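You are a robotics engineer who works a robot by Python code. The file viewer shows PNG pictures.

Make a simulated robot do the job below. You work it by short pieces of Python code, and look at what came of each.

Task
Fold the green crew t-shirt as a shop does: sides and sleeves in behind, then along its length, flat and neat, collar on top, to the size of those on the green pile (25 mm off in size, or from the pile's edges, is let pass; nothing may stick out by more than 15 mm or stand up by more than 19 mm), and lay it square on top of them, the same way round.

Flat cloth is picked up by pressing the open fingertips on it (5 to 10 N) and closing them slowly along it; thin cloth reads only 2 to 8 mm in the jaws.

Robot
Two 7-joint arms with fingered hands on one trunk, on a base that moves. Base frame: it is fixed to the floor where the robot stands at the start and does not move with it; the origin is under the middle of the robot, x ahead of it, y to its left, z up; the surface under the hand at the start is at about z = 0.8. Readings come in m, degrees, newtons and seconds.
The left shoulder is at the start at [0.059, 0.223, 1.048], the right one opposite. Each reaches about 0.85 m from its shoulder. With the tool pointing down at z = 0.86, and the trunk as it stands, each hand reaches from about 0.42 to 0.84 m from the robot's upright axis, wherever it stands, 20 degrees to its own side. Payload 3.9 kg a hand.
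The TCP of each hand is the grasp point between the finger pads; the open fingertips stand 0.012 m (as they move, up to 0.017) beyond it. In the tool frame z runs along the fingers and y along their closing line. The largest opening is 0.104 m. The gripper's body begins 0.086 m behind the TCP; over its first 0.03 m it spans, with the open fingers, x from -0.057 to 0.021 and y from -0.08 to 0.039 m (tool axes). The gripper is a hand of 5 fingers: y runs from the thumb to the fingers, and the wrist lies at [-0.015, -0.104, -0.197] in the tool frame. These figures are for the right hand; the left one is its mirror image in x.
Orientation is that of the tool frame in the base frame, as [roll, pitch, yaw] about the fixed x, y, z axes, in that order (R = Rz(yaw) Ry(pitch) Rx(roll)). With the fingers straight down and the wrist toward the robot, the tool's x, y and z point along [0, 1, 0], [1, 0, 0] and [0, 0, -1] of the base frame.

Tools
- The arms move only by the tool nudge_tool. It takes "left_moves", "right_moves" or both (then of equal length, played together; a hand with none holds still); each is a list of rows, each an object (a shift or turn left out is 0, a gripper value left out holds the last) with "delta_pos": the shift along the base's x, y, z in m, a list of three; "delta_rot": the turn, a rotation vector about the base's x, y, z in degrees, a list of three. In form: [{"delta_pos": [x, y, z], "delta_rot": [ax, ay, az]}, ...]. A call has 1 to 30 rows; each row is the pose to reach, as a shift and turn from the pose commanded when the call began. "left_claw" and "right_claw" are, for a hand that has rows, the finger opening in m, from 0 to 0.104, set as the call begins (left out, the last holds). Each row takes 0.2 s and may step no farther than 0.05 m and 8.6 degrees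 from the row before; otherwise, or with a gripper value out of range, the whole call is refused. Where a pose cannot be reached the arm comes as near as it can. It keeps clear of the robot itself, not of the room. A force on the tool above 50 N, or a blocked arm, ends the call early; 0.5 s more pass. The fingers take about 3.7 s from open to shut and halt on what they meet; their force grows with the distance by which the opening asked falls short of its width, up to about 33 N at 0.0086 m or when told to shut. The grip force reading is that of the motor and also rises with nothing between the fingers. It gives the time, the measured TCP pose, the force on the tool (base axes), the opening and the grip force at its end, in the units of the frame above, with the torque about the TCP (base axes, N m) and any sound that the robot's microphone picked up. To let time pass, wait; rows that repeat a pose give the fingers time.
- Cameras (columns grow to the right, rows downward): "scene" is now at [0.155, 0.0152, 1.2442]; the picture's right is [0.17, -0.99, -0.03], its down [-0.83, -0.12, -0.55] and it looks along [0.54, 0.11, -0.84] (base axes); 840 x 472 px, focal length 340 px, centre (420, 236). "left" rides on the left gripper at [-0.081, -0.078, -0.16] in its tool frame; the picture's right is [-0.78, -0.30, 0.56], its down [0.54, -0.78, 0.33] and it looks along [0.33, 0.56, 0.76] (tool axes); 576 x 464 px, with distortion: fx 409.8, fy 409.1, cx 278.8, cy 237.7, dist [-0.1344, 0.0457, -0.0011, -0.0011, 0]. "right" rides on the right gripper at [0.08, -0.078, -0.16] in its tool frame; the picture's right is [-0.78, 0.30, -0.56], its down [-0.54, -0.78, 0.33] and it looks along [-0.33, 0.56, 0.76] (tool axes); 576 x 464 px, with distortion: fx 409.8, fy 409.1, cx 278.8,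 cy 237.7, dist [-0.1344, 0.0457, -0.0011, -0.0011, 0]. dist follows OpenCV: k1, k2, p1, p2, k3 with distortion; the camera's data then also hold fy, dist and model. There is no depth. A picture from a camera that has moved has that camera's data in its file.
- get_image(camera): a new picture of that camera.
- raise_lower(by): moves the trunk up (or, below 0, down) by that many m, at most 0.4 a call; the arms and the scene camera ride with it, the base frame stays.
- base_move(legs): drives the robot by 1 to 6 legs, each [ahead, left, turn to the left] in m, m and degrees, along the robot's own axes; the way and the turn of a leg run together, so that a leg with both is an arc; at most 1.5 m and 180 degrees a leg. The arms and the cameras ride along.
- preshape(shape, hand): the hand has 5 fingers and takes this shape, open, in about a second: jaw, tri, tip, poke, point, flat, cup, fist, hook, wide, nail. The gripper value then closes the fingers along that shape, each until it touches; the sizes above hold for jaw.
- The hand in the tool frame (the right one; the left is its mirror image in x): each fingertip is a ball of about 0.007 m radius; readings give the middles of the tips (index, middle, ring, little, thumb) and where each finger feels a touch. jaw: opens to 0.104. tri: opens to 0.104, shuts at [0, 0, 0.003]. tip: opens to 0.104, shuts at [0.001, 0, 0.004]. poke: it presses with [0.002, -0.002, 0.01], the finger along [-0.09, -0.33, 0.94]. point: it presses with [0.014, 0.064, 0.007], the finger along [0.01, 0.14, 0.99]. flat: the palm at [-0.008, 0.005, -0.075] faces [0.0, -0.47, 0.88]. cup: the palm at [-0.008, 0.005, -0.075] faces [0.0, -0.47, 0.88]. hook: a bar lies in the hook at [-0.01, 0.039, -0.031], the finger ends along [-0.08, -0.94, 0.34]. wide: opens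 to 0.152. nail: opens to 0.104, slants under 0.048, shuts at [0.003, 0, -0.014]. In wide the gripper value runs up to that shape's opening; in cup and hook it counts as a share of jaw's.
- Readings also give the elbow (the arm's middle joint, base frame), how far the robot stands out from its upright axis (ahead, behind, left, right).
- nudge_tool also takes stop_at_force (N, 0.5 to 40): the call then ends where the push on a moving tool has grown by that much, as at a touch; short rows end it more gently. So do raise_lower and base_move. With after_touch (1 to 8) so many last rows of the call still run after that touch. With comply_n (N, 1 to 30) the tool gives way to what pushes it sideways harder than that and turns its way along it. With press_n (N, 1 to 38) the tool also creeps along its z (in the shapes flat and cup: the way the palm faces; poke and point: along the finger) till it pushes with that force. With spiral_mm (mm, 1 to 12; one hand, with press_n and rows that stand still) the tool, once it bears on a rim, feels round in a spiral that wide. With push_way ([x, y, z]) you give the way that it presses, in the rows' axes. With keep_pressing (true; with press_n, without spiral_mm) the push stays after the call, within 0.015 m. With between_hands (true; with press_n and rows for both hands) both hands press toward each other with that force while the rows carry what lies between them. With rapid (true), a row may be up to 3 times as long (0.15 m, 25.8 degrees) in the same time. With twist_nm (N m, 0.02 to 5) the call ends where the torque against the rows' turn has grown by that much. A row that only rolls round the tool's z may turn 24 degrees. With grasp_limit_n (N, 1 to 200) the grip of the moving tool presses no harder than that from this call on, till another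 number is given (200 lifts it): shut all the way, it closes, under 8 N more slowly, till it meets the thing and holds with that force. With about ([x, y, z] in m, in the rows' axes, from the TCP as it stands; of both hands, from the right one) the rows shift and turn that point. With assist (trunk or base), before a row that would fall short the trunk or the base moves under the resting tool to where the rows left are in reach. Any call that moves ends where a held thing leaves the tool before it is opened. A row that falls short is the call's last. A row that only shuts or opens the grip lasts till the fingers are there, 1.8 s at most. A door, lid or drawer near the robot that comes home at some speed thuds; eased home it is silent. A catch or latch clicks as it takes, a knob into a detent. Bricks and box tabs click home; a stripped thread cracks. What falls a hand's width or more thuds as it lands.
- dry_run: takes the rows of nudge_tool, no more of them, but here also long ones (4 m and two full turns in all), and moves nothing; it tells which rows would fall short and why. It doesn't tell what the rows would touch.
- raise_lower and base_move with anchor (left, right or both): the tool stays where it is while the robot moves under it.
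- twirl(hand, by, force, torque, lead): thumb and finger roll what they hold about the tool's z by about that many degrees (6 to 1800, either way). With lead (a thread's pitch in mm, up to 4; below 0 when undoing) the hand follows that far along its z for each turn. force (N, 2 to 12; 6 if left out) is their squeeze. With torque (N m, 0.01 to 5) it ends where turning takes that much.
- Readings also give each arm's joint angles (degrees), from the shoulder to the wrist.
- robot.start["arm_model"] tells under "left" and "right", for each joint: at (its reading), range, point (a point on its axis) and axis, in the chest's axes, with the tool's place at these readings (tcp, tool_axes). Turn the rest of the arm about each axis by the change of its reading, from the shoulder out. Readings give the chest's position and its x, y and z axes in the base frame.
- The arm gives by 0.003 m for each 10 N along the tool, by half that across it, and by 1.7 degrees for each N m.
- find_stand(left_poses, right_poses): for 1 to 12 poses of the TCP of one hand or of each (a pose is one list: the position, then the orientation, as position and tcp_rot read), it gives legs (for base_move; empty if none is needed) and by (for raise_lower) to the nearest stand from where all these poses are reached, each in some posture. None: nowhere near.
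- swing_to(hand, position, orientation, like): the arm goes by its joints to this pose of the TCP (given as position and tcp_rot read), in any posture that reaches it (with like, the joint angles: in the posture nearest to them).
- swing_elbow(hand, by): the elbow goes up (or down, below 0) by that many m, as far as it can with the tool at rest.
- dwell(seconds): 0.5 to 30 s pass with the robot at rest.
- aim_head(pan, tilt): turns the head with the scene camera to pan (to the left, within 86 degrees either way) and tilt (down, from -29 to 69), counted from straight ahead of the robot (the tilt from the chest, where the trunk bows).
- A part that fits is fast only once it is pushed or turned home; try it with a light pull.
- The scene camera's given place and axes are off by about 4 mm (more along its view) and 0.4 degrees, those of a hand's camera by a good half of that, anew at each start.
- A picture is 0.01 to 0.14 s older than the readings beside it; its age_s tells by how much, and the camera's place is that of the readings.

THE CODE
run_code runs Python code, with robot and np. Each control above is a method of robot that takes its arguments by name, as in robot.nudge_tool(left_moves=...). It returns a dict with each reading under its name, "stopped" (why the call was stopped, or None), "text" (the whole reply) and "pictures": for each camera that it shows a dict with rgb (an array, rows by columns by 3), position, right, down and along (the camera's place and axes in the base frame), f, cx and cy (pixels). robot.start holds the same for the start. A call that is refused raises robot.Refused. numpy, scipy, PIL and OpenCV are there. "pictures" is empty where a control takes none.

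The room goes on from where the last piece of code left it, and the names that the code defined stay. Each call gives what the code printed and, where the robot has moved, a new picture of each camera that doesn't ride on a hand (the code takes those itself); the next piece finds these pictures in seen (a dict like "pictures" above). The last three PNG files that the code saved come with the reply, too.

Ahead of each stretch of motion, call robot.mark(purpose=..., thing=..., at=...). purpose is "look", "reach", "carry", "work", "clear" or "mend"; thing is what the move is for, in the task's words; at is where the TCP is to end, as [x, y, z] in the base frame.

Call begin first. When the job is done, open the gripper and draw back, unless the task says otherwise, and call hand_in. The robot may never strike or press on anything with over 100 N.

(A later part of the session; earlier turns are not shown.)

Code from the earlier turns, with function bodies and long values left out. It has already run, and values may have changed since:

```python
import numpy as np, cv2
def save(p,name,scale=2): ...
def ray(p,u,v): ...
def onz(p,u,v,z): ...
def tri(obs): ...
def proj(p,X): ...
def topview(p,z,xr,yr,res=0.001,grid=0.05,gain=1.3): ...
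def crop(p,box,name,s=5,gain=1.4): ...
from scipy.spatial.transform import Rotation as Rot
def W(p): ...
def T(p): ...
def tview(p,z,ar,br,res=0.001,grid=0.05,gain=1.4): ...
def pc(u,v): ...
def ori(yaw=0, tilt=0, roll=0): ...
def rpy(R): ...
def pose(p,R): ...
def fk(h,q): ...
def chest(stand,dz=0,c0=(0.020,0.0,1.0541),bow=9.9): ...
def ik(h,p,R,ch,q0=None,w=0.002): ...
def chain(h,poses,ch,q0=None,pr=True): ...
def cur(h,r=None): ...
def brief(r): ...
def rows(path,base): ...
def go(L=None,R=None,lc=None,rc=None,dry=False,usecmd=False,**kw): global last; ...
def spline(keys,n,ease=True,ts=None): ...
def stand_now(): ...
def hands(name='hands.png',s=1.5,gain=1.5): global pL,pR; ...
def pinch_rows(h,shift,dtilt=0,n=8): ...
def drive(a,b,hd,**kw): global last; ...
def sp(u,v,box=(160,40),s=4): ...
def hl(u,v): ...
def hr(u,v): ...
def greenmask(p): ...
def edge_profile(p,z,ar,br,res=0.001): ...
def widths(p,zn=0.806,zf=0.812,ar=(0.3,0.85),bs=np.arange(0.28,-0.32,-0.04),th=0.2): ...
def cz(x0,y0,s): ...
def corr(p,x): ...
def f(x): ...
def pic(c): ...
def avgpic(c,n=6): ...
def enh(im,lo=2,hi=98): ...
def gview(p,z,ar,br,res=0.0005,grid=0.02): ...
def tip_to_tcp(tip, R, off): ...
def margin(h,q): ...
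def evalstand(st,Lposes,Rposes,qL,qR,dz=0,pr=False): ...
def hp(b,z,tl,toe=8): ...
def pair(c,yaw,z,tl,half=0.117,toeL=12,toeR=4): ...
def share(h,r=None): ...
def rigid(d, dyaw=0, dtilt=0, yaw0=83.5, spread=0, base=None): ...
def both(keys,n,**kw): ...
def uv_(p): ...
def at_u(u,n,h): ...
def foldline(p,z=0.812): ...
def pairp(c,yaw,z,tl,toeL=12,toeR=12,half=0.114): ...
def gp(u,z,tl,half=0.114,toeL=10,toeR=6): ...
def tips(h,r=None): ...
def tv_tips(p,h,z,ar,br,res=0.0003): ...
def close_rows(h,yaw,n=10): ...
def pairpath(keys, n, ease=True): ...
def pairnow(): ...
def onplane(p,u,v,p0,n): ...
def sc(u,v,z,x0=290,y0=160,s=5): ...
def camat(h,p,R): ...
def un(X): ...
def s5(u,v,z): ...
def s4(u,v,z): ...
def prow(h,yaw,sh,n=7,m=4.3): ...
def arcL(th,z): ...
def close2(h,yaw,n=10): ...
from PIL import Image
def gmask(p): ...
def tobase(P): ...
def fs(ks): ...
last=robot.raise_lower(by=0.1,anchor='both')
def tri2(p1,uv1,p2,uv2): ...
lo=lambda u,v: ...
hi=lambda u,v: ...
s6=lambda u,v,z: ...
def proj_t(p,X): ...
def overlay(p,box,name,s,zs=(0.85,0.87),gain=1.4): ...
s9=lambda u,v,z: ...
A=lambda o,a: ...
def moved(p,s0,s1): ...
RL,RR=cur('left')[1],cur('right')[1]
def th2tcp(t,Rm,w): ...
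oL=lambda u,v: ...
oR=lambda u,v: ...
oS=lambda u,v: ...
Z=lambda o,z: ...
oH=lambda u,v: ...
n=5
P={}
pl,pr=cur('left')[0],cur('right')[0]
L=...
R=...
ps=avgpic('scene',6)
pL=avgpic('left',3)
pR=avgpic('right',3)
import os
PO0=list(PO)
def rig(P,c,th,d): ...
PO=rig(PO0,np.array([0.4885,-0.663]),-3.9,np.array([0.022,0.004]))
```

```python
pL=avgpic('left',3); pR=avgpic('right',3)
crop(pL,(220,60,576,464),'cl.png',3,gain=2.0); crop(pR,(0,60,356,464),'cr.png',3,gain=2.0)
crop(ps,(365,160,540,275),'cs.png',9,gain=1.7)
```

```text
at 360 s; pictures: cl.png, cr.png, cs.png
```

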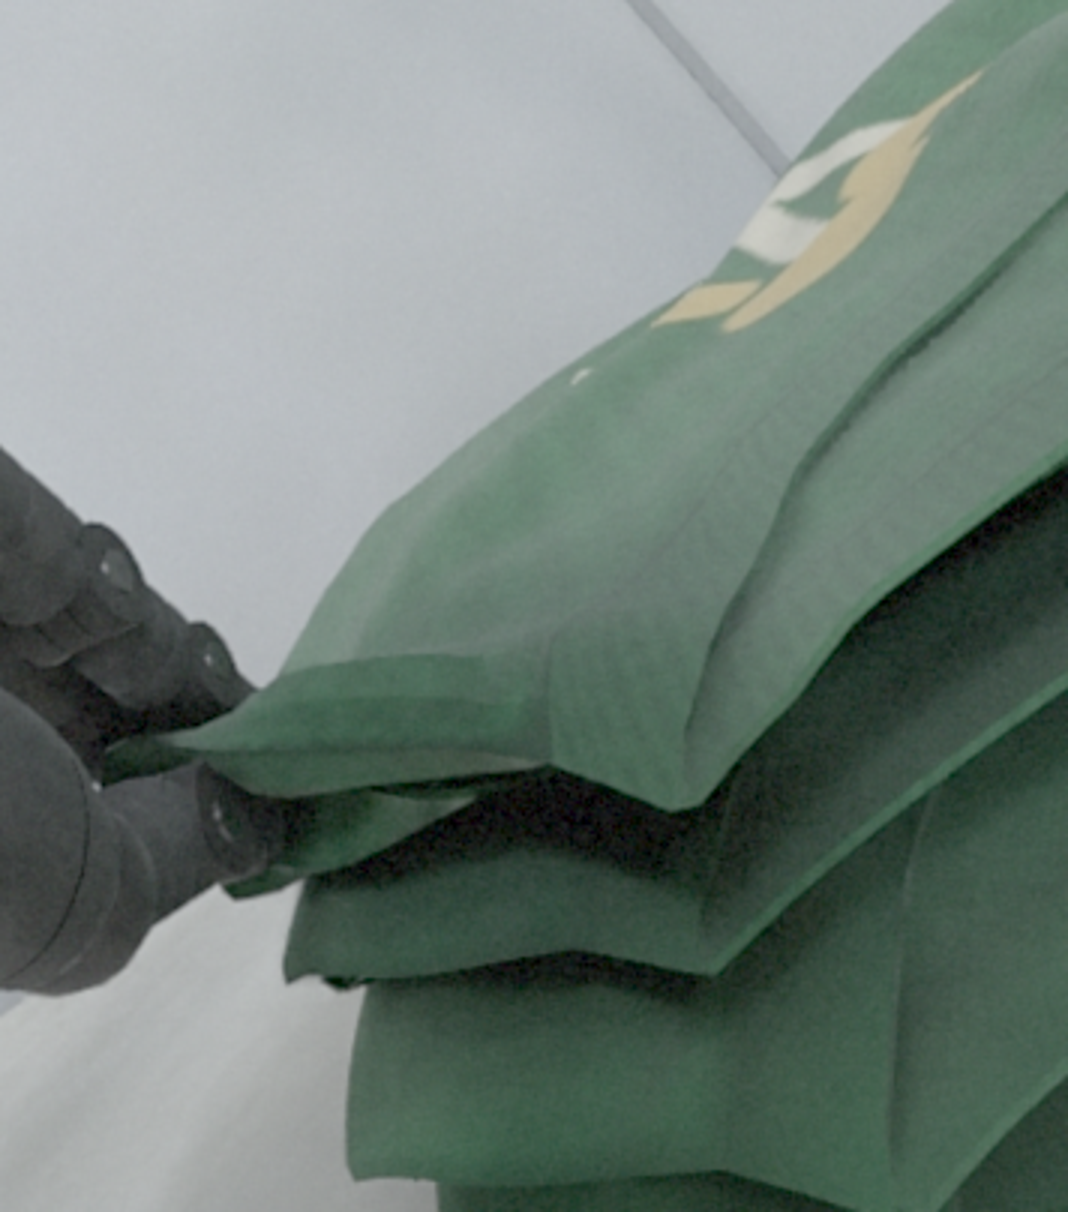

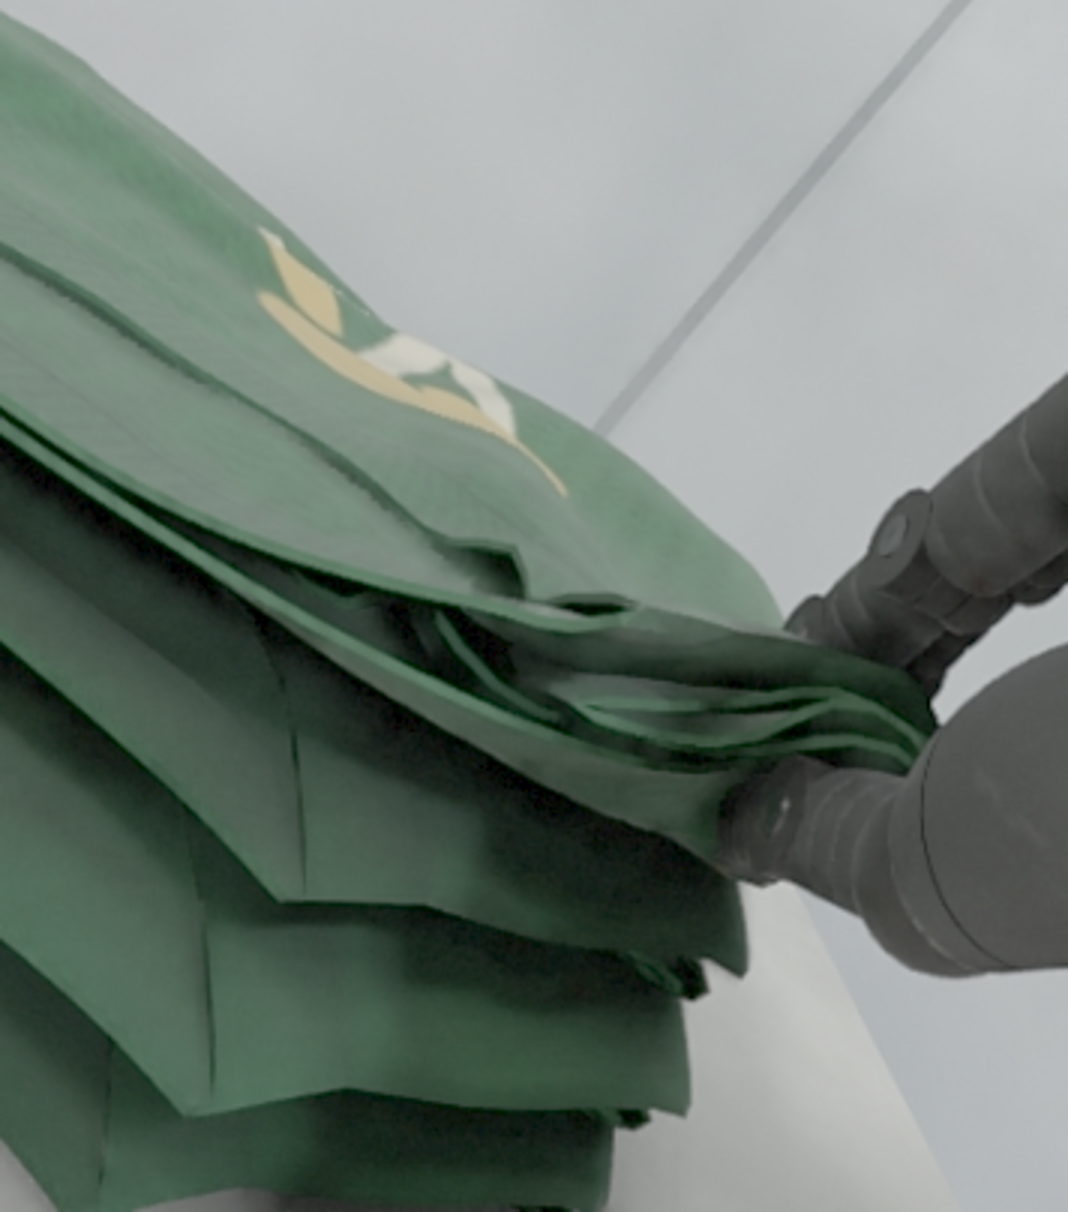

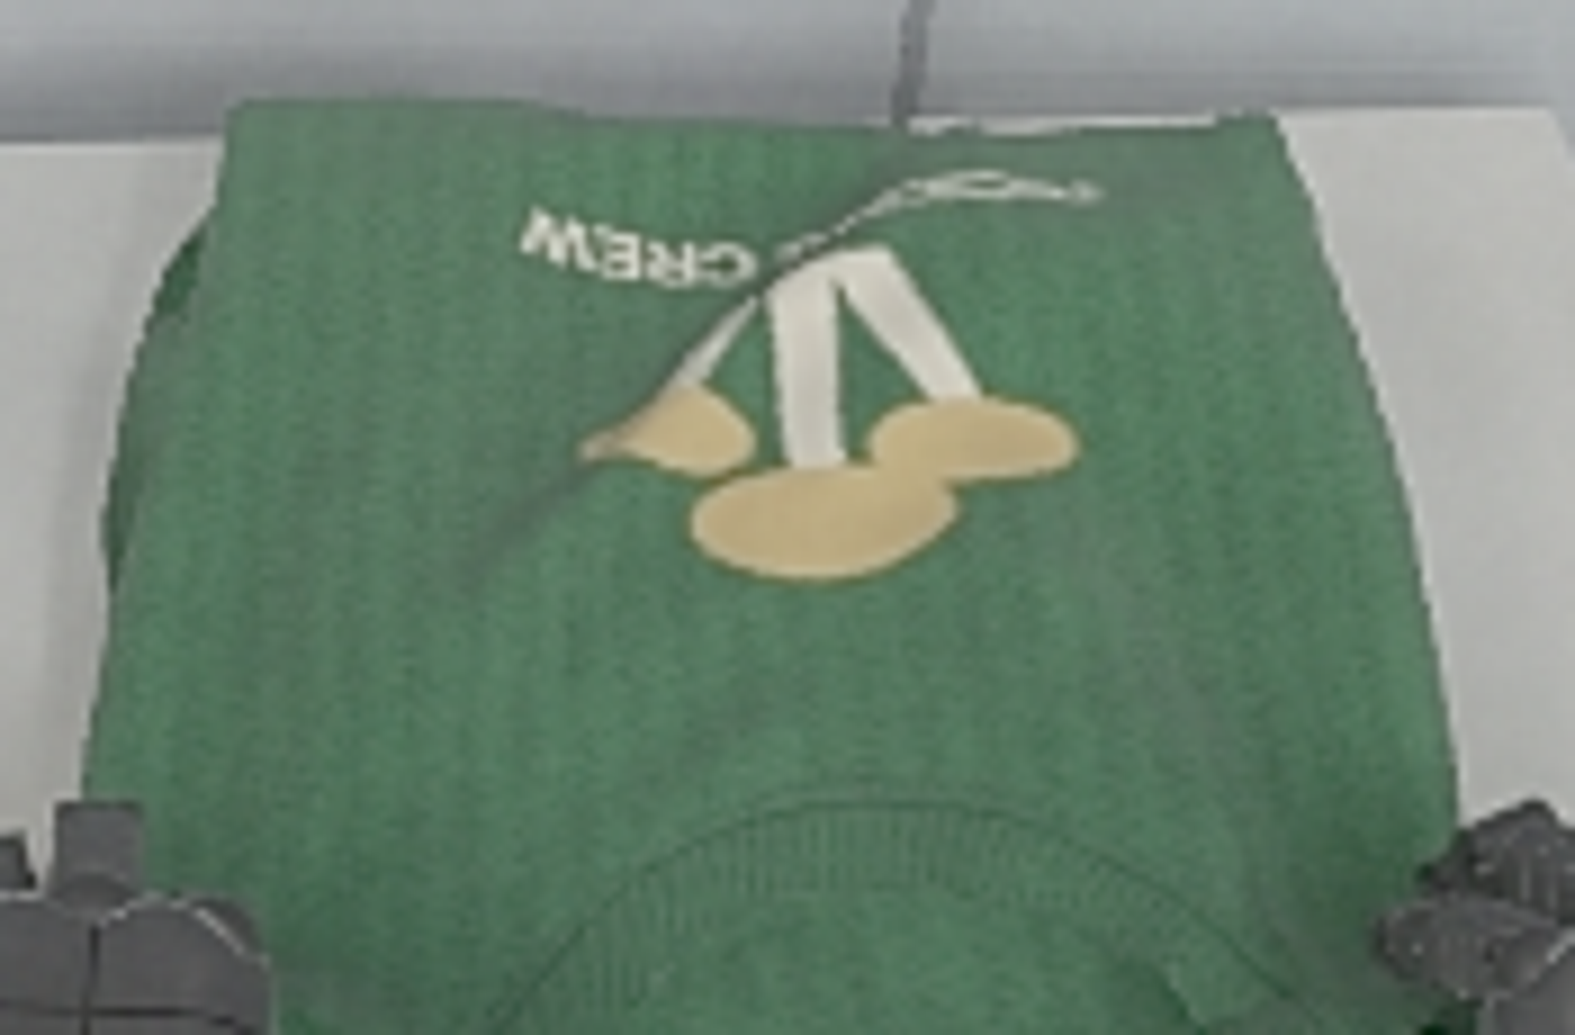

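```python
oL=lambda u,v:(pL,220+u/3-0.33,60+v/3-0.33); oR=lambda u,v:(pR,u/3-0.33,60+v/3-0.33); oS=lambda u,v:(ps,365+u/9-0.44,160+v/9-0.44)
F={'VtipR':[oS(885,246),oL(800,163),oR(470,366)],'Vmid':[oS(768,292),oL(733,245),oR(397,333)],'blobR':[oS(1080,442),oL(982,72),oR(567,495)],'blobNl':[oS(690,520),oL(723,328),oR(258,295)],'blobLtop':[oS(690,385),oL(700,287),oR(275,243)],'blobLr':[oS(756,440),oL(760,283),oR(340,333)]}
for k,o in F.items():
    X,res=tri(o); print(k,T(X).round(4),np.round(res,4))
for a in (0.76,0.79,0.82):
    print(a,'L',[A(oL(u,v),a)[1:].tolist() for u,v in ((390,505),(580,360),(710,278),(790,165),(870,75),(950,0))])
    print(a,'R',[A(oR(u,v),a)[1:].tolist() for u,v in ((80,60),(260,210),(390,325),(500,380),(610,440),(740,555))])
s9=lambda u,v,z: T(onz(*oS(u,v),z)).round(3)
print('left low',[s9(u,v,0.866)[:2].tolist() for u,v in ((215,205),(150,320),(115,450),(103,540))])
print('left top',[s9(u,v,0.882)[:2].tolist() for u,v in ((230,105),(200,270),(150,450),(110,610),(82,790))])
print('right top',[s9(u,v,0.885)[:2].tolist() for u,v in ((1278,118),(1340,290),(1400,460),(1440,650),(1460,820))])
print(np.round(PO,3))
```

```text
VtipR [ 0.7663 -0.6973  0.8949] [0.0032 0.0024 0.0052]
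Vmid [ 0.7605 -0.6706  0.8882] [0.0009 0.0008 0.0014]
blobR [ 0.7121 -0.7372  0.8841] [0.0033 0.0051 0.0019]
blobNl [ 0.6932 -0.6473  0.8768] [0.0007 0.0012 0.0015]
blobLtop [ 0.718  -0.6458  0.8895] [0.0063 0.0063 0.0101]
blobLr [ 0.7178 -0.6642  0.8791] [0.001  0.0007 0.0003]
0.76 L [[-0.5473, 0.8923], [-0.6179, 0.8907], [-0.6602, 0.8858], [-0.696, 0.8963], [-0.7271, 0.9016], [-0.7548, 0.9035]]
0.76 R [[-0.548, 0.8908], [-0.6156, 0.89], [-0.6666, 0.8877], [-0.7026, 0.8958], [-0.7405, 0.9029], [-0.7961, 0.9004]]
0.79 L [[-0.5419, 0.8914], [-0.6181, 0.8897], [-0.6638, 0.8844], [-0.7025, 0.8958], [-0.7361, 0.9014], [-0.7661, 0.9035]]
0.79 R [[-0.5346, 0.8899], [-0.6073, 0.889], [-0.6623, 0.8866], [-0.701, 0.8953], [-0.7418, 0.9029], [-0.8016, 0.9002]]
0.82 L [[-0.5364, 0.8905], [-0.6183, 0.8887], [-0.6674, 0.8829], [-0.709, 0.8952], [-0.7451, 0.9013], [-0.7773, 0.9035]]
0.82 R [[-0.5211, 0.8889], [-0.599, 0.888], [-0.6579, 0.8854], [-0.6994, 0.8947], [-0.743, 0.9029], [-0.8071, 0.9]]
left low [[0.828, -0.534], [0.781, -0.519], [0.733, -0.513], [0.702, -0.512]]
left top [[0.849, -0.538], [0.781, -0.533], [0.715, -0.524], [0.663, -0.517], [0.61, -0.514]]
right top [[0.832, -0.811], [0.762, -0.812], [0.7, -0.812], [0.639, -0.807], [0.591, -0.799]]
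[[ 0.869 -0.541]
 [ 0.857 -0.813]
 [ 0.547 -0.799]
 [ 0.502 -0.731]
 [ 0.506 -0.586]
 [ 0.556 -0.524]]
at 360 s; pictures: none, as the robot has not moved
```

```python
robot.mark(purpose='mend',thing='green crew t-shirt',at=list(W(np.array([0.56,-0.665,0.886]))))
pl,pr=cur('left')[0],cur('right')[0]
go([(pl+np.array([0.003,-0.003,0.002]),RL),(pl+np.array([0.005,-0.006,0.001]),RL)],[(pr+np.array([0.0,-0.002,0.002]),RR),(pr+np.array([0.0,-0.004,0.001]),RR)])
robot.mark(purpose='clear',thing='green crew t-shirt',at=list(W(np.array([0.485,-0.665,0.93]))))
P={}
for h in ('left','right'):
    p,Rm=cur(h); y=T(Rm[:,1])
    q=p+0.010*y
    keys=[(p+0.010*y*f,Rm) for f in (0.15,0.4,0.7,0.9,1.0)]
    keys+=[(q+np.array(d),Rm) for d in ((-0.006,0,-0.001),(-0.018,0,-0.002),(-0.034,0,-0.002),(-0.052,0,0.001),(-0.068,0,0.010),(-0.078,0,0.024),(-0.082,0,0.038))]
    P[h]=keys
d=go(P['left'],P['right'],dry=True)
if 'short' not in d['text']: go(P['left'],P['right'],lc=0.034,rc=0.034)
ps=avgpic('scene',10); pL=avgpic('left',4); pR=avgpic('right',4)
crop(pL,(310,80,576,464),'cl.png',4,gain=1.8); crop(pR,(0,90,270,464),'cr.png',4,gain=1.8)
overlay(ps,(360,160,560,335),'cs.png',8,zs=(0.872,),gain=1.8)
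```

```text
t 360.7 stopped None
  left [ 0.5682 -0.54    0.886 ] yaw,tilt,roll [-7.9 55.4  9. ] F [0.1 0.3 0.8] w 0.0 gf 32.3 q [ 43  30 -86 115 -51 -86  86]
  right [ 0.5506 -0.7921  0.8862] yaw,tilt,roll [13.  55.3 -8.5] F [1.2 0.4 1. ] w 0.0 gf 33.2 q [ 42  59 -84 123 -56 -62 106]
  | left joints allow a turn about the tool's z of: [230.0, -100.0]
  | right joints allow a turn about the tool's z of: [150.0, -100.0]
every row is in reach
left fingertips at the last pose, as now bent (base frame): [[0.592, -0.445, 0.934], [0.587, -0.428, 0.934], [0.579, -0.413, 0.935], [0.568, -0.401, 0.944], [0.581, -0.44, 0.923]]
right fingertips at the last pose, as now bent (base frame): [[0.62, -0.68, 0.934], [0.624, -0.691, 0.935], [0.622, -0.714, 0.934], [0.617, -0.73, 0.943], [0.612, -0.688, 0.921]]
t 363.9 stopped None
  left [ 0.4907 -0.5409  0.9323] yaw,tilt,roll [-8.  55.3  9. ] F [0.1 0.1 0.4] w 0.0355 gf 0.1 q [ 41  29 -89 131 -55 -98  75]
  right [ 0.4738 -0.7907  0.9317] yaw,tilt,roll [12.8 55.3 -8.3] F [ 0.6 -0.1  0.8] w 0.0347 gf 0.1 q [ 38  68 -86 140 -58 -70  99]
  | left joints allow a turn about the tool's z of: [250.0, -80.0]
  | right joints allow a turn about the tool's z of: [130.0, -60.0]
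at 364 s; pictures: scene, cl.png, cr.png, cs.png
```

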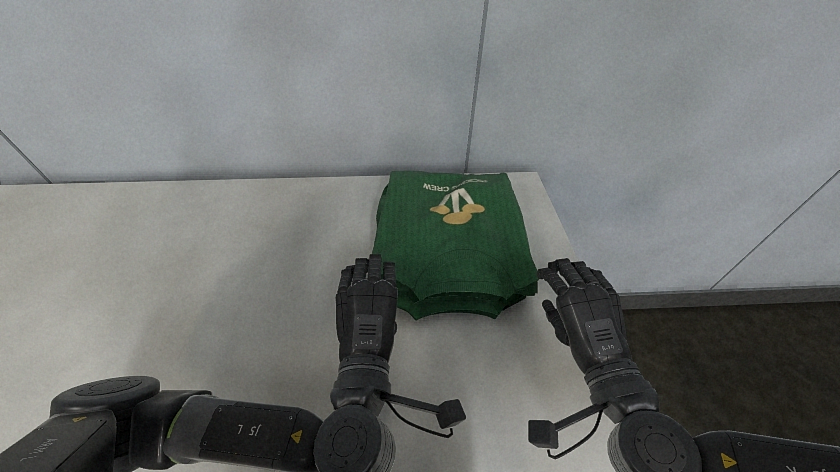

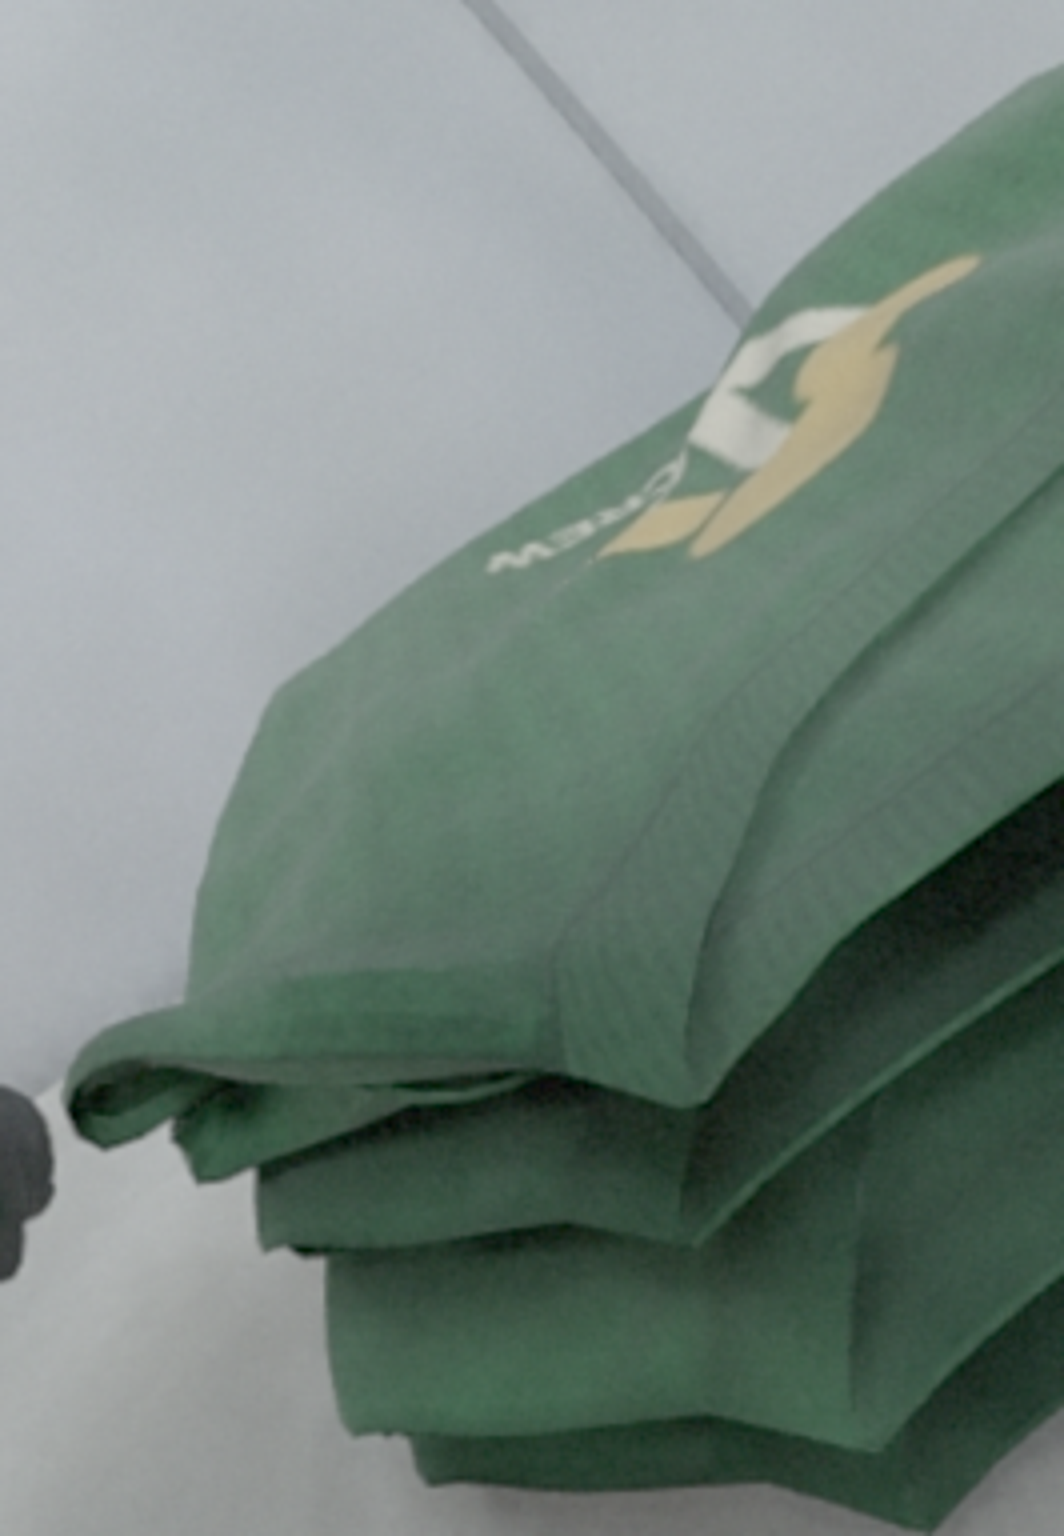

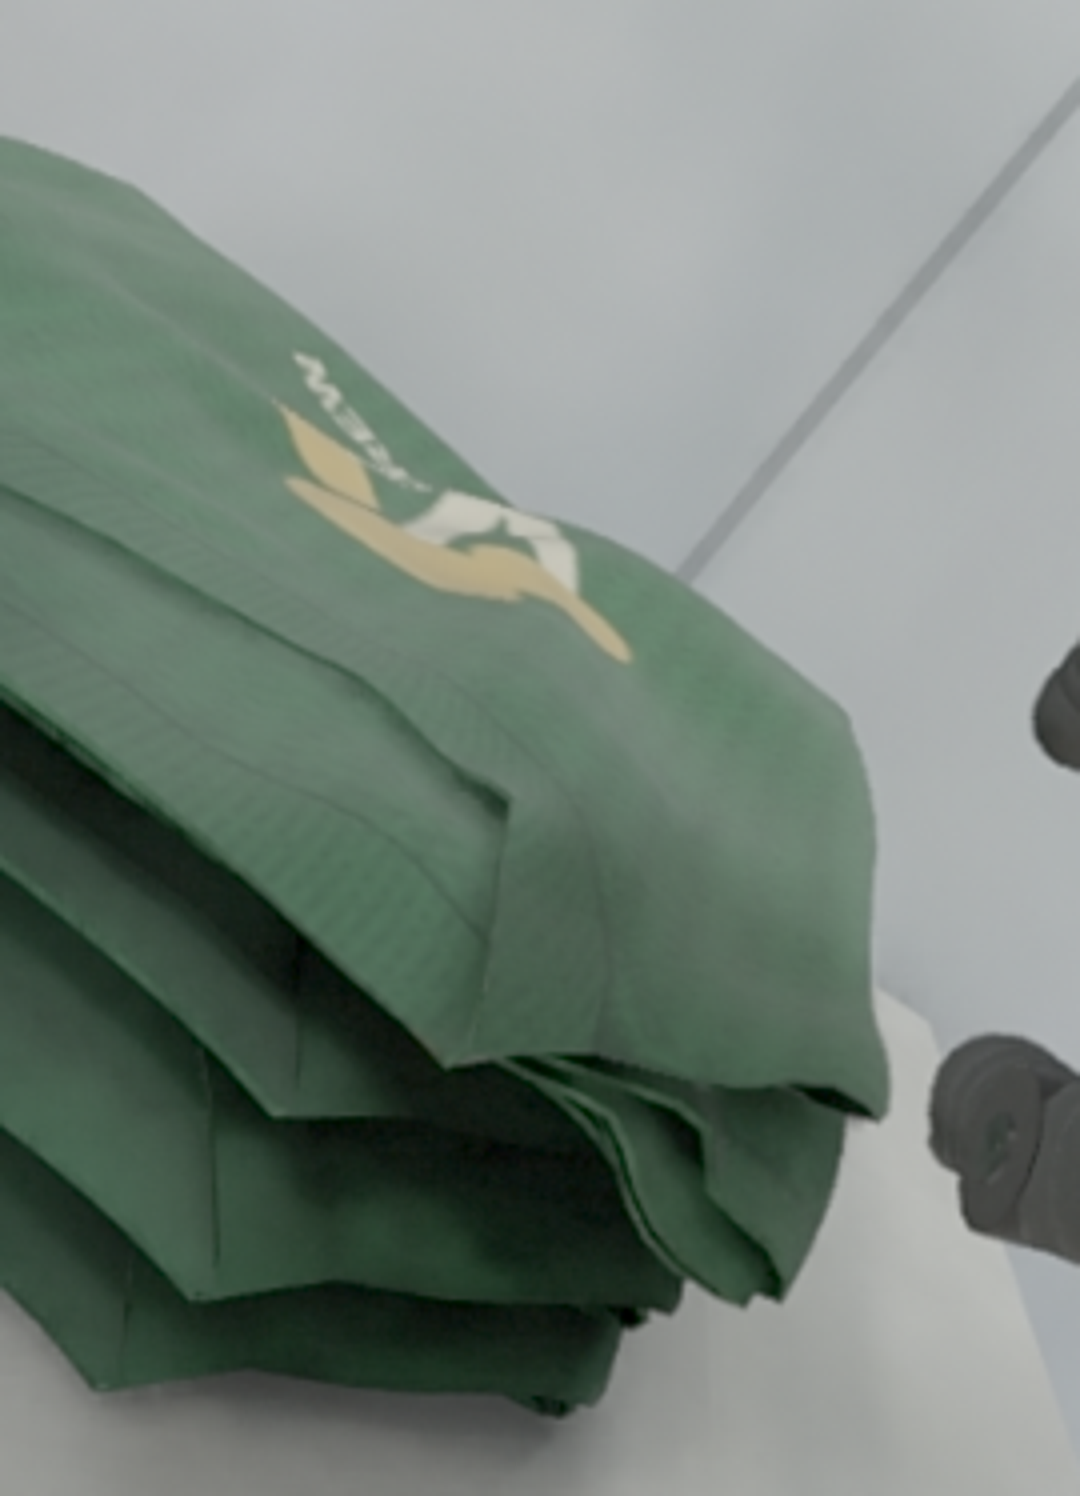

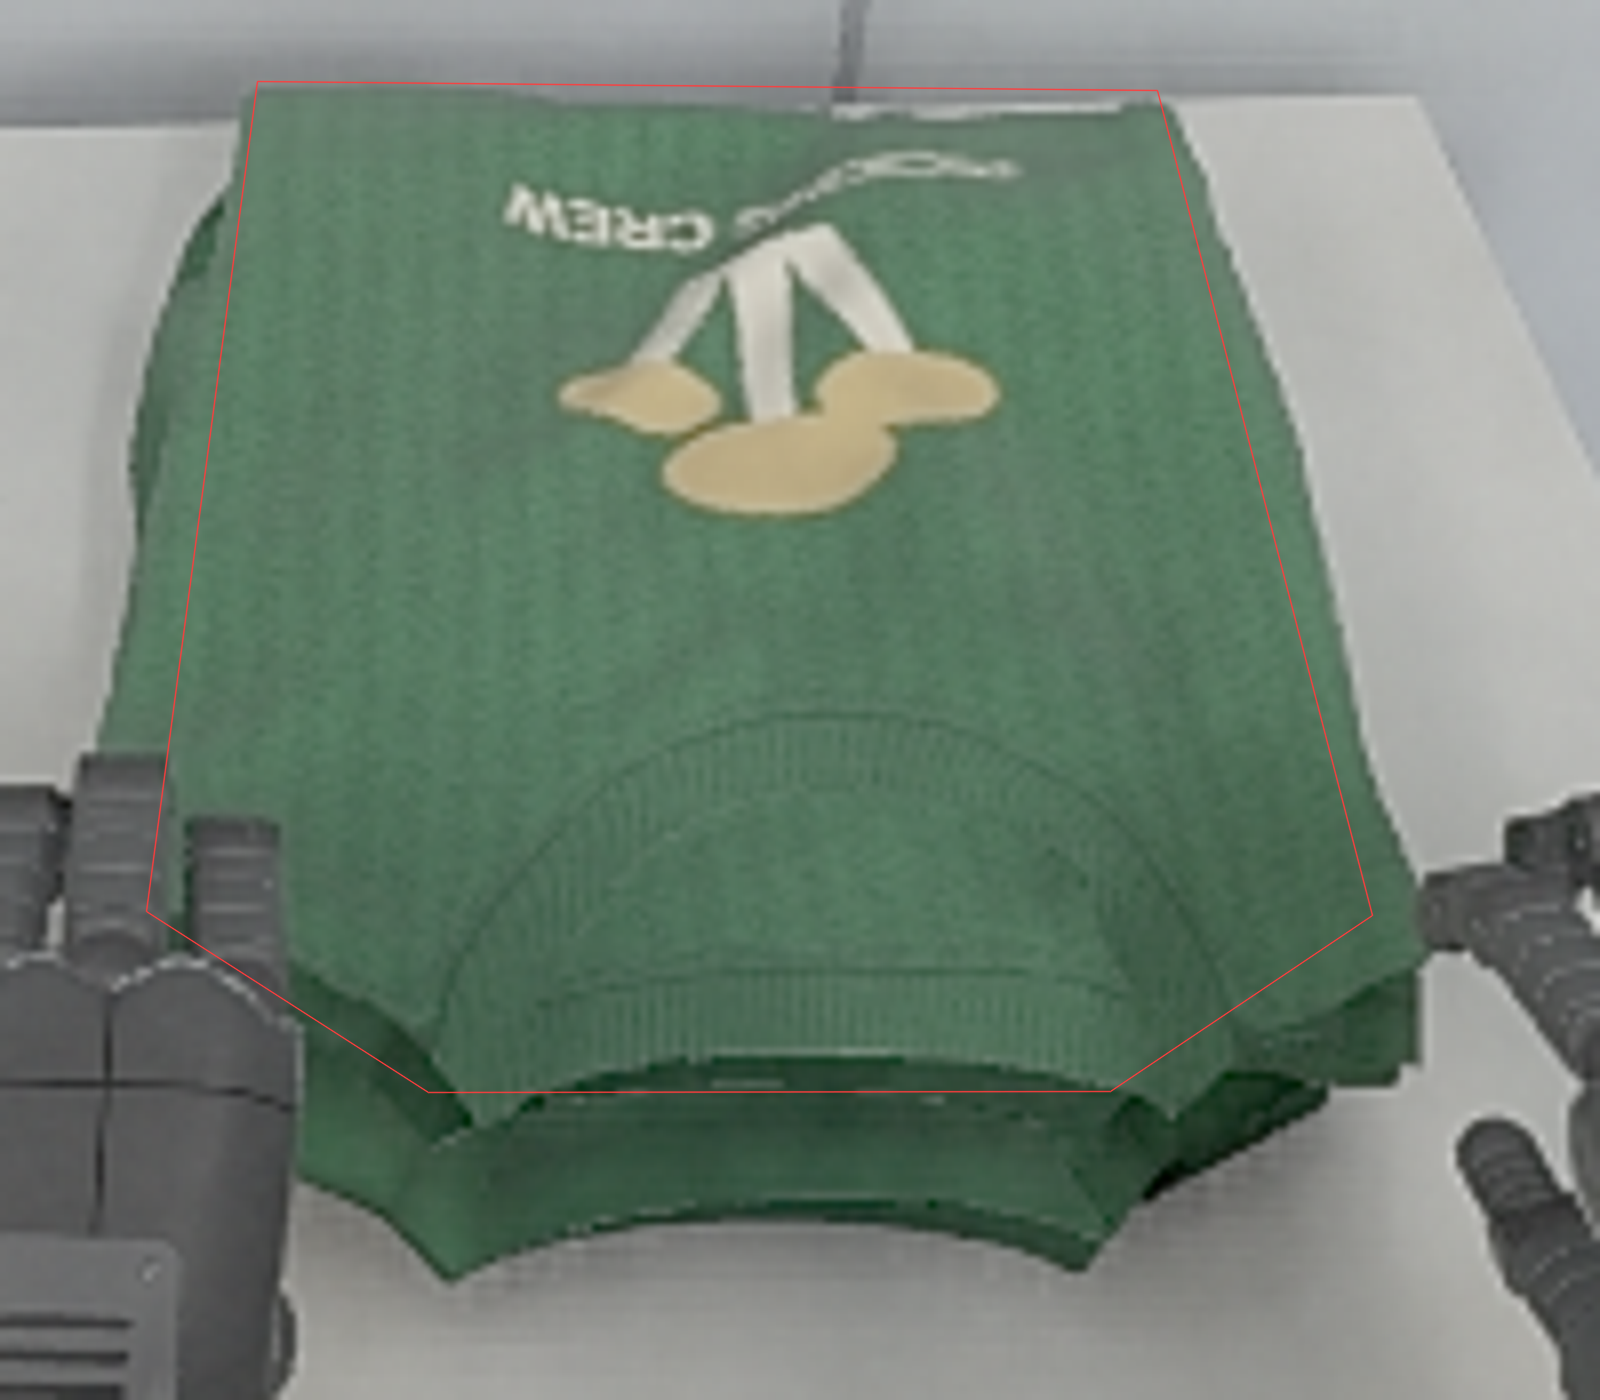

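```python
oL=lambda u,v:(pL,310+u/4-0.375,80+v/4-0.375); oR=lambda u,v:(pR,u/4-0.375,90+v/4-0.375); oS=lambda u,v:(ps,360+u/8-0.44,160+v/8-0.44)
F={'hemR':[oS(1420,1062),oR(782,1300)],'hemR2':[oS(1398,1083),oR(745,1305)],'shR':[oS(1430,950),oR(885,1118)],'colR':[oS(1175,1125),oR(447,1067)],'colL':[oS(485,1128),oL(695,1107)],'colLbase':[oS(430,1050),oL(562,1068)],
'FL':[oS(250,95),oL(278,688),oR(132,186)],'FR':[oS(1150,103),oR(845,712)],
'W':[oS(505,220),oL(487,571),oR(295,357)],'blobL':[oS(558,398),oL(598,558),oR(275,402)],'blobR':[oS(1000,392),oL(980,258),oR(630,660)],'blobNl':[oS(662,472),oL(692,557),oR(285,480)],'VtipR':[oS(828,224),oL(748,345),oR(550,522)]}
for k,o in F.items():
    X,res=tri(o); print(k,T(X).round(4),np.round(res,4))
for a in (0.53,0.545,0.56): print(a,'shL outer',A(oL(65,1100),a),'shL low',A(oL(103,1148),a),'hemL',A(oL(203,1183),a),'top',A(oL(150,1012),a),A(oL(400,968),a))
print('pile top: CL',Z(oL(698,1246),0.8385),'SL',Z(oL(265,1250),0.852),'CR',Z(oR(277,1115),0.8376))
print('pile mid: CL',Z(oL(878,1452),0.8185),'SL',Z(oL(355,1435),0.832),'CR',Z(oR(197,1300),0.8176),'SR',Z(oR(672,1312),0.831))
print('pile low: CL',Z(oL(935,1530),0.80),'SL',Z(oL(428,1485),0.812),'CR',Z(oR(97,1390),0.80),'SR',Z(oR(600,1400),0.811))
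for a in (0.78,0.81):
    print(a,'L',[A(oL(u,v),a)[1:].tolist() for u,v in ((420,570),(600,460),(715,388),(790,275),(900,170),(1040,75))])
    print(a,'R',[A(oR(u,v),a)[1:].tolist() for u,v in ((132,186),(330,330),(500,498),(600,530),(690,582),(845,712))])
s8=lambda u,v,z: T(onz(*oS(u,v),z)).round(3)
print('left low',[s8(u,v,0.866)[:2].tolist() for u,v in ((222,195),(165,300),(132,450))])
print('left top',[s8(u,v,0.882)[:2].tolist() for u,v in ((243,100),(205,270),(155,460),(125,620),(98,745))])
print('right top',[s8(u,v,0.885)[:2].tolist() for u,v in ((1175,108),(1240,280),(1300,450),(1345,650),(1380,800))])
```

```text
hemR [ 0.523  -0.8098  0.8482] [0.0003 0.0003]
hemR2 [ 0.5189 -0.8042  0.8464] [0.0004 0.0004]
shR [ 0.5326 -0.8074  0.8775] [0.0006 0.0006]
colR [ 0.5007 -0.747   0.8601] [0.0002 0.0002]
colL [ 0.506  -0.5986  0.8578] [0. 0.]
colLbase [ 0.5222 -0.5867  0.8639] [0.0004 0.0004]
FL [ 0.8347 -0.5371  0.8881] [0.0049 0.0011 0.0054]
FR [ 0.8229 -0.804   0.8929] [0.0033 0.0033]
W [ 0.7862 -0.6128  0.8831] [0.0005 0.0013 0.001 ]
blobL [ 0.7165 -0.6306  0.8798] [0.006  0.0045 0.0016]
blobR [ 0.7108 -0.7393  0.8831] [0.001  0.0009 0.0002]
blobNl [ 0.6949 -0.6502  0.8713] [0.0006 0.0006 0.0009]
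VtipR [ 0.7706 -0.7001  0.8916] [0.0013 0.0005 0.0008]
0.53 shL outer [ 0.53   -0.5262  0.895 ] shL low [ 0.53   -0.5261  0.8862] hemL [ 0.53   -0.5347  0.874 ] top [ 0.53   -0.5447  0.8987] [ 0.53   -0.5763  0.8842]
0.545 shL outer [ 0.545  -0.5196  0.8912] shL low [ 0.545  -0.5194  0.8817] hemL [ 0.545  -0.5286  0.8687] top [ 0.545  -0.5393  0.8951] [ 0.545  -0.5731  0.8796]
0.56 shL outer [ 0.56   -0.5129  0.8874] shL low [ 0.56   -0.5128  0.8772] hemL [ 0.56   -0.5226  0.8634] top [ 0.56   -0.534   0.8915] [ 0.56   -0.5699  0.8751]
pile top: CL [ 0.5134 -0.5874  0.8385] SL [ 0.5513 -0.5271  0.852 ] CR [ 0.5095 -0.7337  0.8376]
pile mid: CL [ 0.4917 -0.5928  0.8185] SL [ 0.526 -0.53   0.832] CR [ 0.4964 -0.7395  0.8176] SR [ 0.5367 -0.8019  0.831 ]
pile low: CL [ 0.5002 -0.591   0.8   ] SL [ 0.539  -0.5284  0.812 ] CR [ 0.4963 -0.7364  0.8   ] SR [ 0.5387 -0.8023  0.811 ]
0.78 L [[-0.5982, 0.8963], [-0.6535, 0.8902], [-0.6879, 0.8866], [-0.7203, 0.8979], [-0.7572, 0.9016], [-0.7969, 0.8985]]
0.78 R [[-0.5512, 0.8928], [-0.6176, 0.8952], [-0.6835, 0.887], [-0.7113, 0.8972], [-0.7408, 0.9012], [-0.8008, 0.8983]]
0.81 L [[-0.5967, 0.8928], [-0.6556, 0.8863], [-0.6922, 0.8825], [-0.7266, 0.8945], [-0.7659, 0.8985], [-0.8082, 0.8952]]
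0.81 R [[-0.5405, 0.8893], [-0.6109, 0.8918], [-0.6808, 0.8831], [-0.7103, 0.894], [-0.7417, 0.8982], [-0.8053, 0.8952]]
left low [[0.821, -0.532], [0.774, -0.517], [0.713, -0.512]]
left top [[0.846, -0.538], [0.768, -0.53], [0.692, -0.52], [0.636, -0.516], [0.597, -0.512]]
right top [[0.83, -0.811], [0.752, -0.813], [0.684, -0.813], [0.615, -0.807], [0.569, -0.803]]
at 364 s; pictures: none, as the robot has not moved
```

```python
robot.mark(purpose='work',thing='green crew t-shirt',at=list(W(np.array([0.76,-0.745,0.82]))))
import inspect
for h in ('right','left'):
    last=robot.preshape(shape='flat',hand=h)
brief(last)
for h in ('left','right'):
    t=np.array(last[h+'_fingertips']); print(h,t.round(4).tolist(),'along normal',(t@np.array([0,-0.47,0.88])).round(4),'along fingers',(t@np.array([0,0.88,0.47])).round(4))
hands()
ps=pic('scene'); crop(ps,(280,160,680,472),'c.png',3)
```

```text
t 365.7 stopped None
  left [ 0.4909 -0.541   0.9324] yaw,tilt,roll [-8.  55.4  9. ] F [ 0.1 -0.   0.4] w 0.0959 gf 0.0 q [ 41  29 -89 131 -55 -98  75]
  right [ 0.4736 -0.7907  0.932 ] yaw,tilt,roll [12.8 55.3 -8.3] F [0.6 0.1 0.8] w 0.0 gf 0.0 q [ 38  68 -86 140 -58 -70  99]
left [[-0.011, 0.0927, -0.0214], [0.0098, 0.0995, -0.0134], [0.0317, 0.0941, -0.0191], [0.0531, 0.0704, -0.0293], [-0.0463, 0.0543, -0.0471]] along normal [-0.0624 -0.0586 -0.061  -0.0589 -0.067 ] along fingers [0.0715 0.0813 0.0738 0.0482 0.0256]
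right [[0.011, 0.0961, -0.023], [-0.0115, 0.1056, -0.0189], [-0.0329, 0.0967, -0.0238], [-0.055, 0.0769, -0.0357], [0.0418, 0.0562, -0.0465]] along normal [-0.0654 -0.0663 -0.0664 -0.0676 -0.0673] along fingers [0.0738 0.084  0.0739 0.0509 0.0276]
at 366 s; pictures: scene, hands.png, c.png
```

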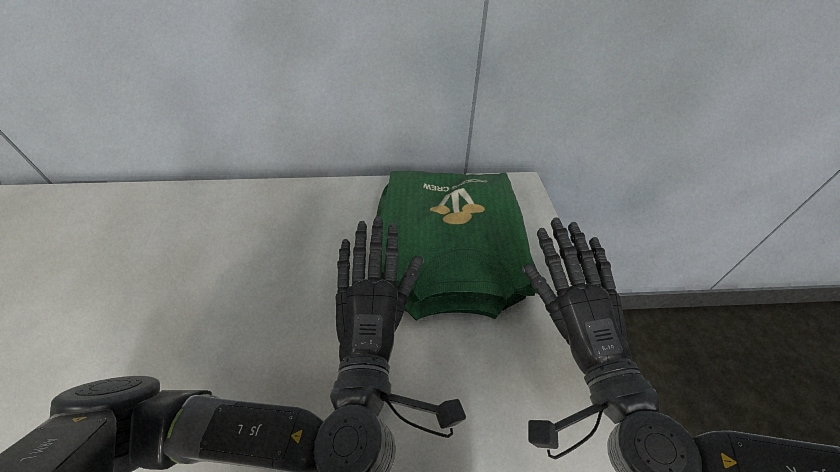

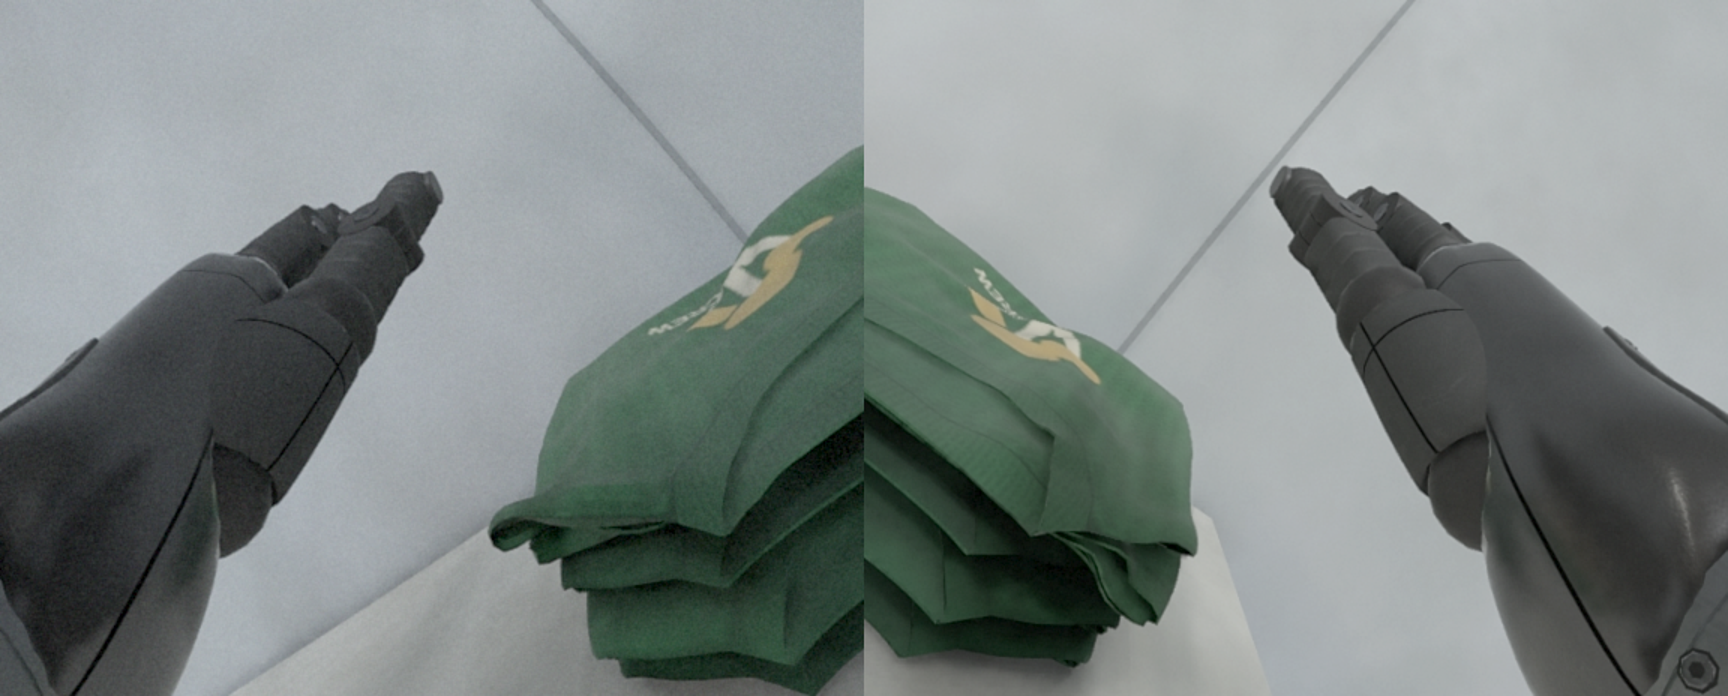

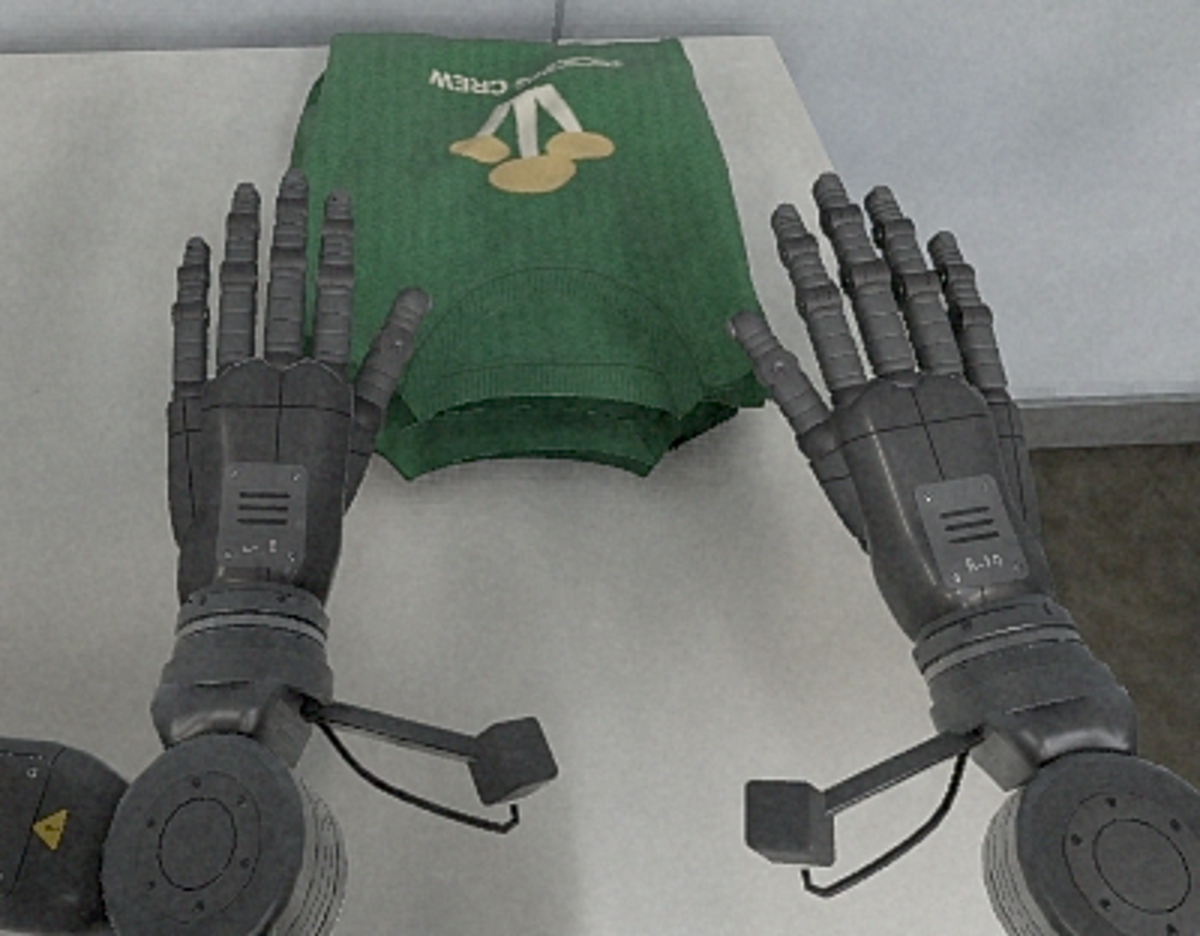

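```python
MT={'right':np.array([-0.0115,0.1056,-0.0189]),'left':np.array([0.0115,0.1056,-0.0189])}
def flatpose(h,tip,yaw,tilt,roll=0):
    Rm=ori(yaw,tilt,roll); return (np.array(tip,float)-T(Rm@MT[h]),Rm)
tl=24
tipR=np.array([0.832,-0.722,0]); tipL=np.array([0.842,-0.602,0])
P={}
for h,t,yaw in (('left',tipL,-20),('right',tipR,20)):
    mid=flatpose(h,t+np.array([-0.10,0.035*(1 if h=='left' else -1),0.985]),yaw*0.9,33)
    P[h]=spline([cur(h),mid,flatpose(h,t+[-0.008,0,0.935],yaw,tl),flatpose(h,t+[0,0,0.905],yaw,tl),flatpose(h,t+[0.001,0,0.882],yaw,tl)],17)
    print(h,P[h][-1][0].round(3),'normal',T(P[h][-1][1]@np.array([0,-0.47,0.88])).round(3))
camo={'left':np.array([-0.081,-0.078,-0.16]),'right':np.array([0.08,-0.078,-0.16])}
print('cam gap',[round(float(np.linalg.norm(l[0]+T(l[1]@camo['left'])-r_[0]-T(r_[1]@camo['right']))),3) for l,r_ in zip(P['left'],P['right'])])
print('tip',[(r_[0]+T(r_[1]@MT['right'])).round(3).tolist() for r_ in P['right']])
d=go(P['left'],P['right'],dry=True)
```

```text
left [ 0.756 -0.582  0.822] normal [-0.067  0.024 -0.995]
right [ 0.746 -0.742  0.822] normal [-0.067 -0.024 -0.995]
cam gap [0.114, 0.121, 0.129, 0.138, 0.146, 0.154, 0.16, 0.163, 0.163, 0.159, 0.143, 0.125, 0.111, 0.103, 0.101, 0.102, 0.102]
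tip [[0.529, -0.789, 1.028], [0.544, -0.789, 1.024], [0.561, -0.788, 1.02], [0.581, -0.787, 1.015], [0.602, -0.786, 1.01], [0.625, -0.783, 1.004], [0.65, -0.779, 0.999], [0.676, -0.774, 0.994], [0.702, -0.767, 0.989], [0.73, -0.758, 0.985], [0.756, -0.747, 0.982], [0.781, -0.737, 0.976], [0.802, -0.729, 0.965], [0.818, -0.723, 0.946], [0.829, -0.722, 0.922], [0.833, -0.722, 0.9], [0.833, -0.722, 0.882]]
every row is in reach
left fingertips at the last pose, as now bent (base frame): [[0.925, -0.453, 0.879], [0.938, -0.434, 0.874], [0.933, -0.411, 0.878], [0.911, -0.386, 0.878], [0.875, -0.481, 0.887]]
right fingertips at the last pose, as now bent (base frame): [[0.933, -0.538, 0.883], [0.954, -0.552, 0.882], [0.957, -0.577, 0.883], [0.947, -0.608, 0.886], [0.878, -0.536, 0.887]]
at 366 s; pictures: scene
```

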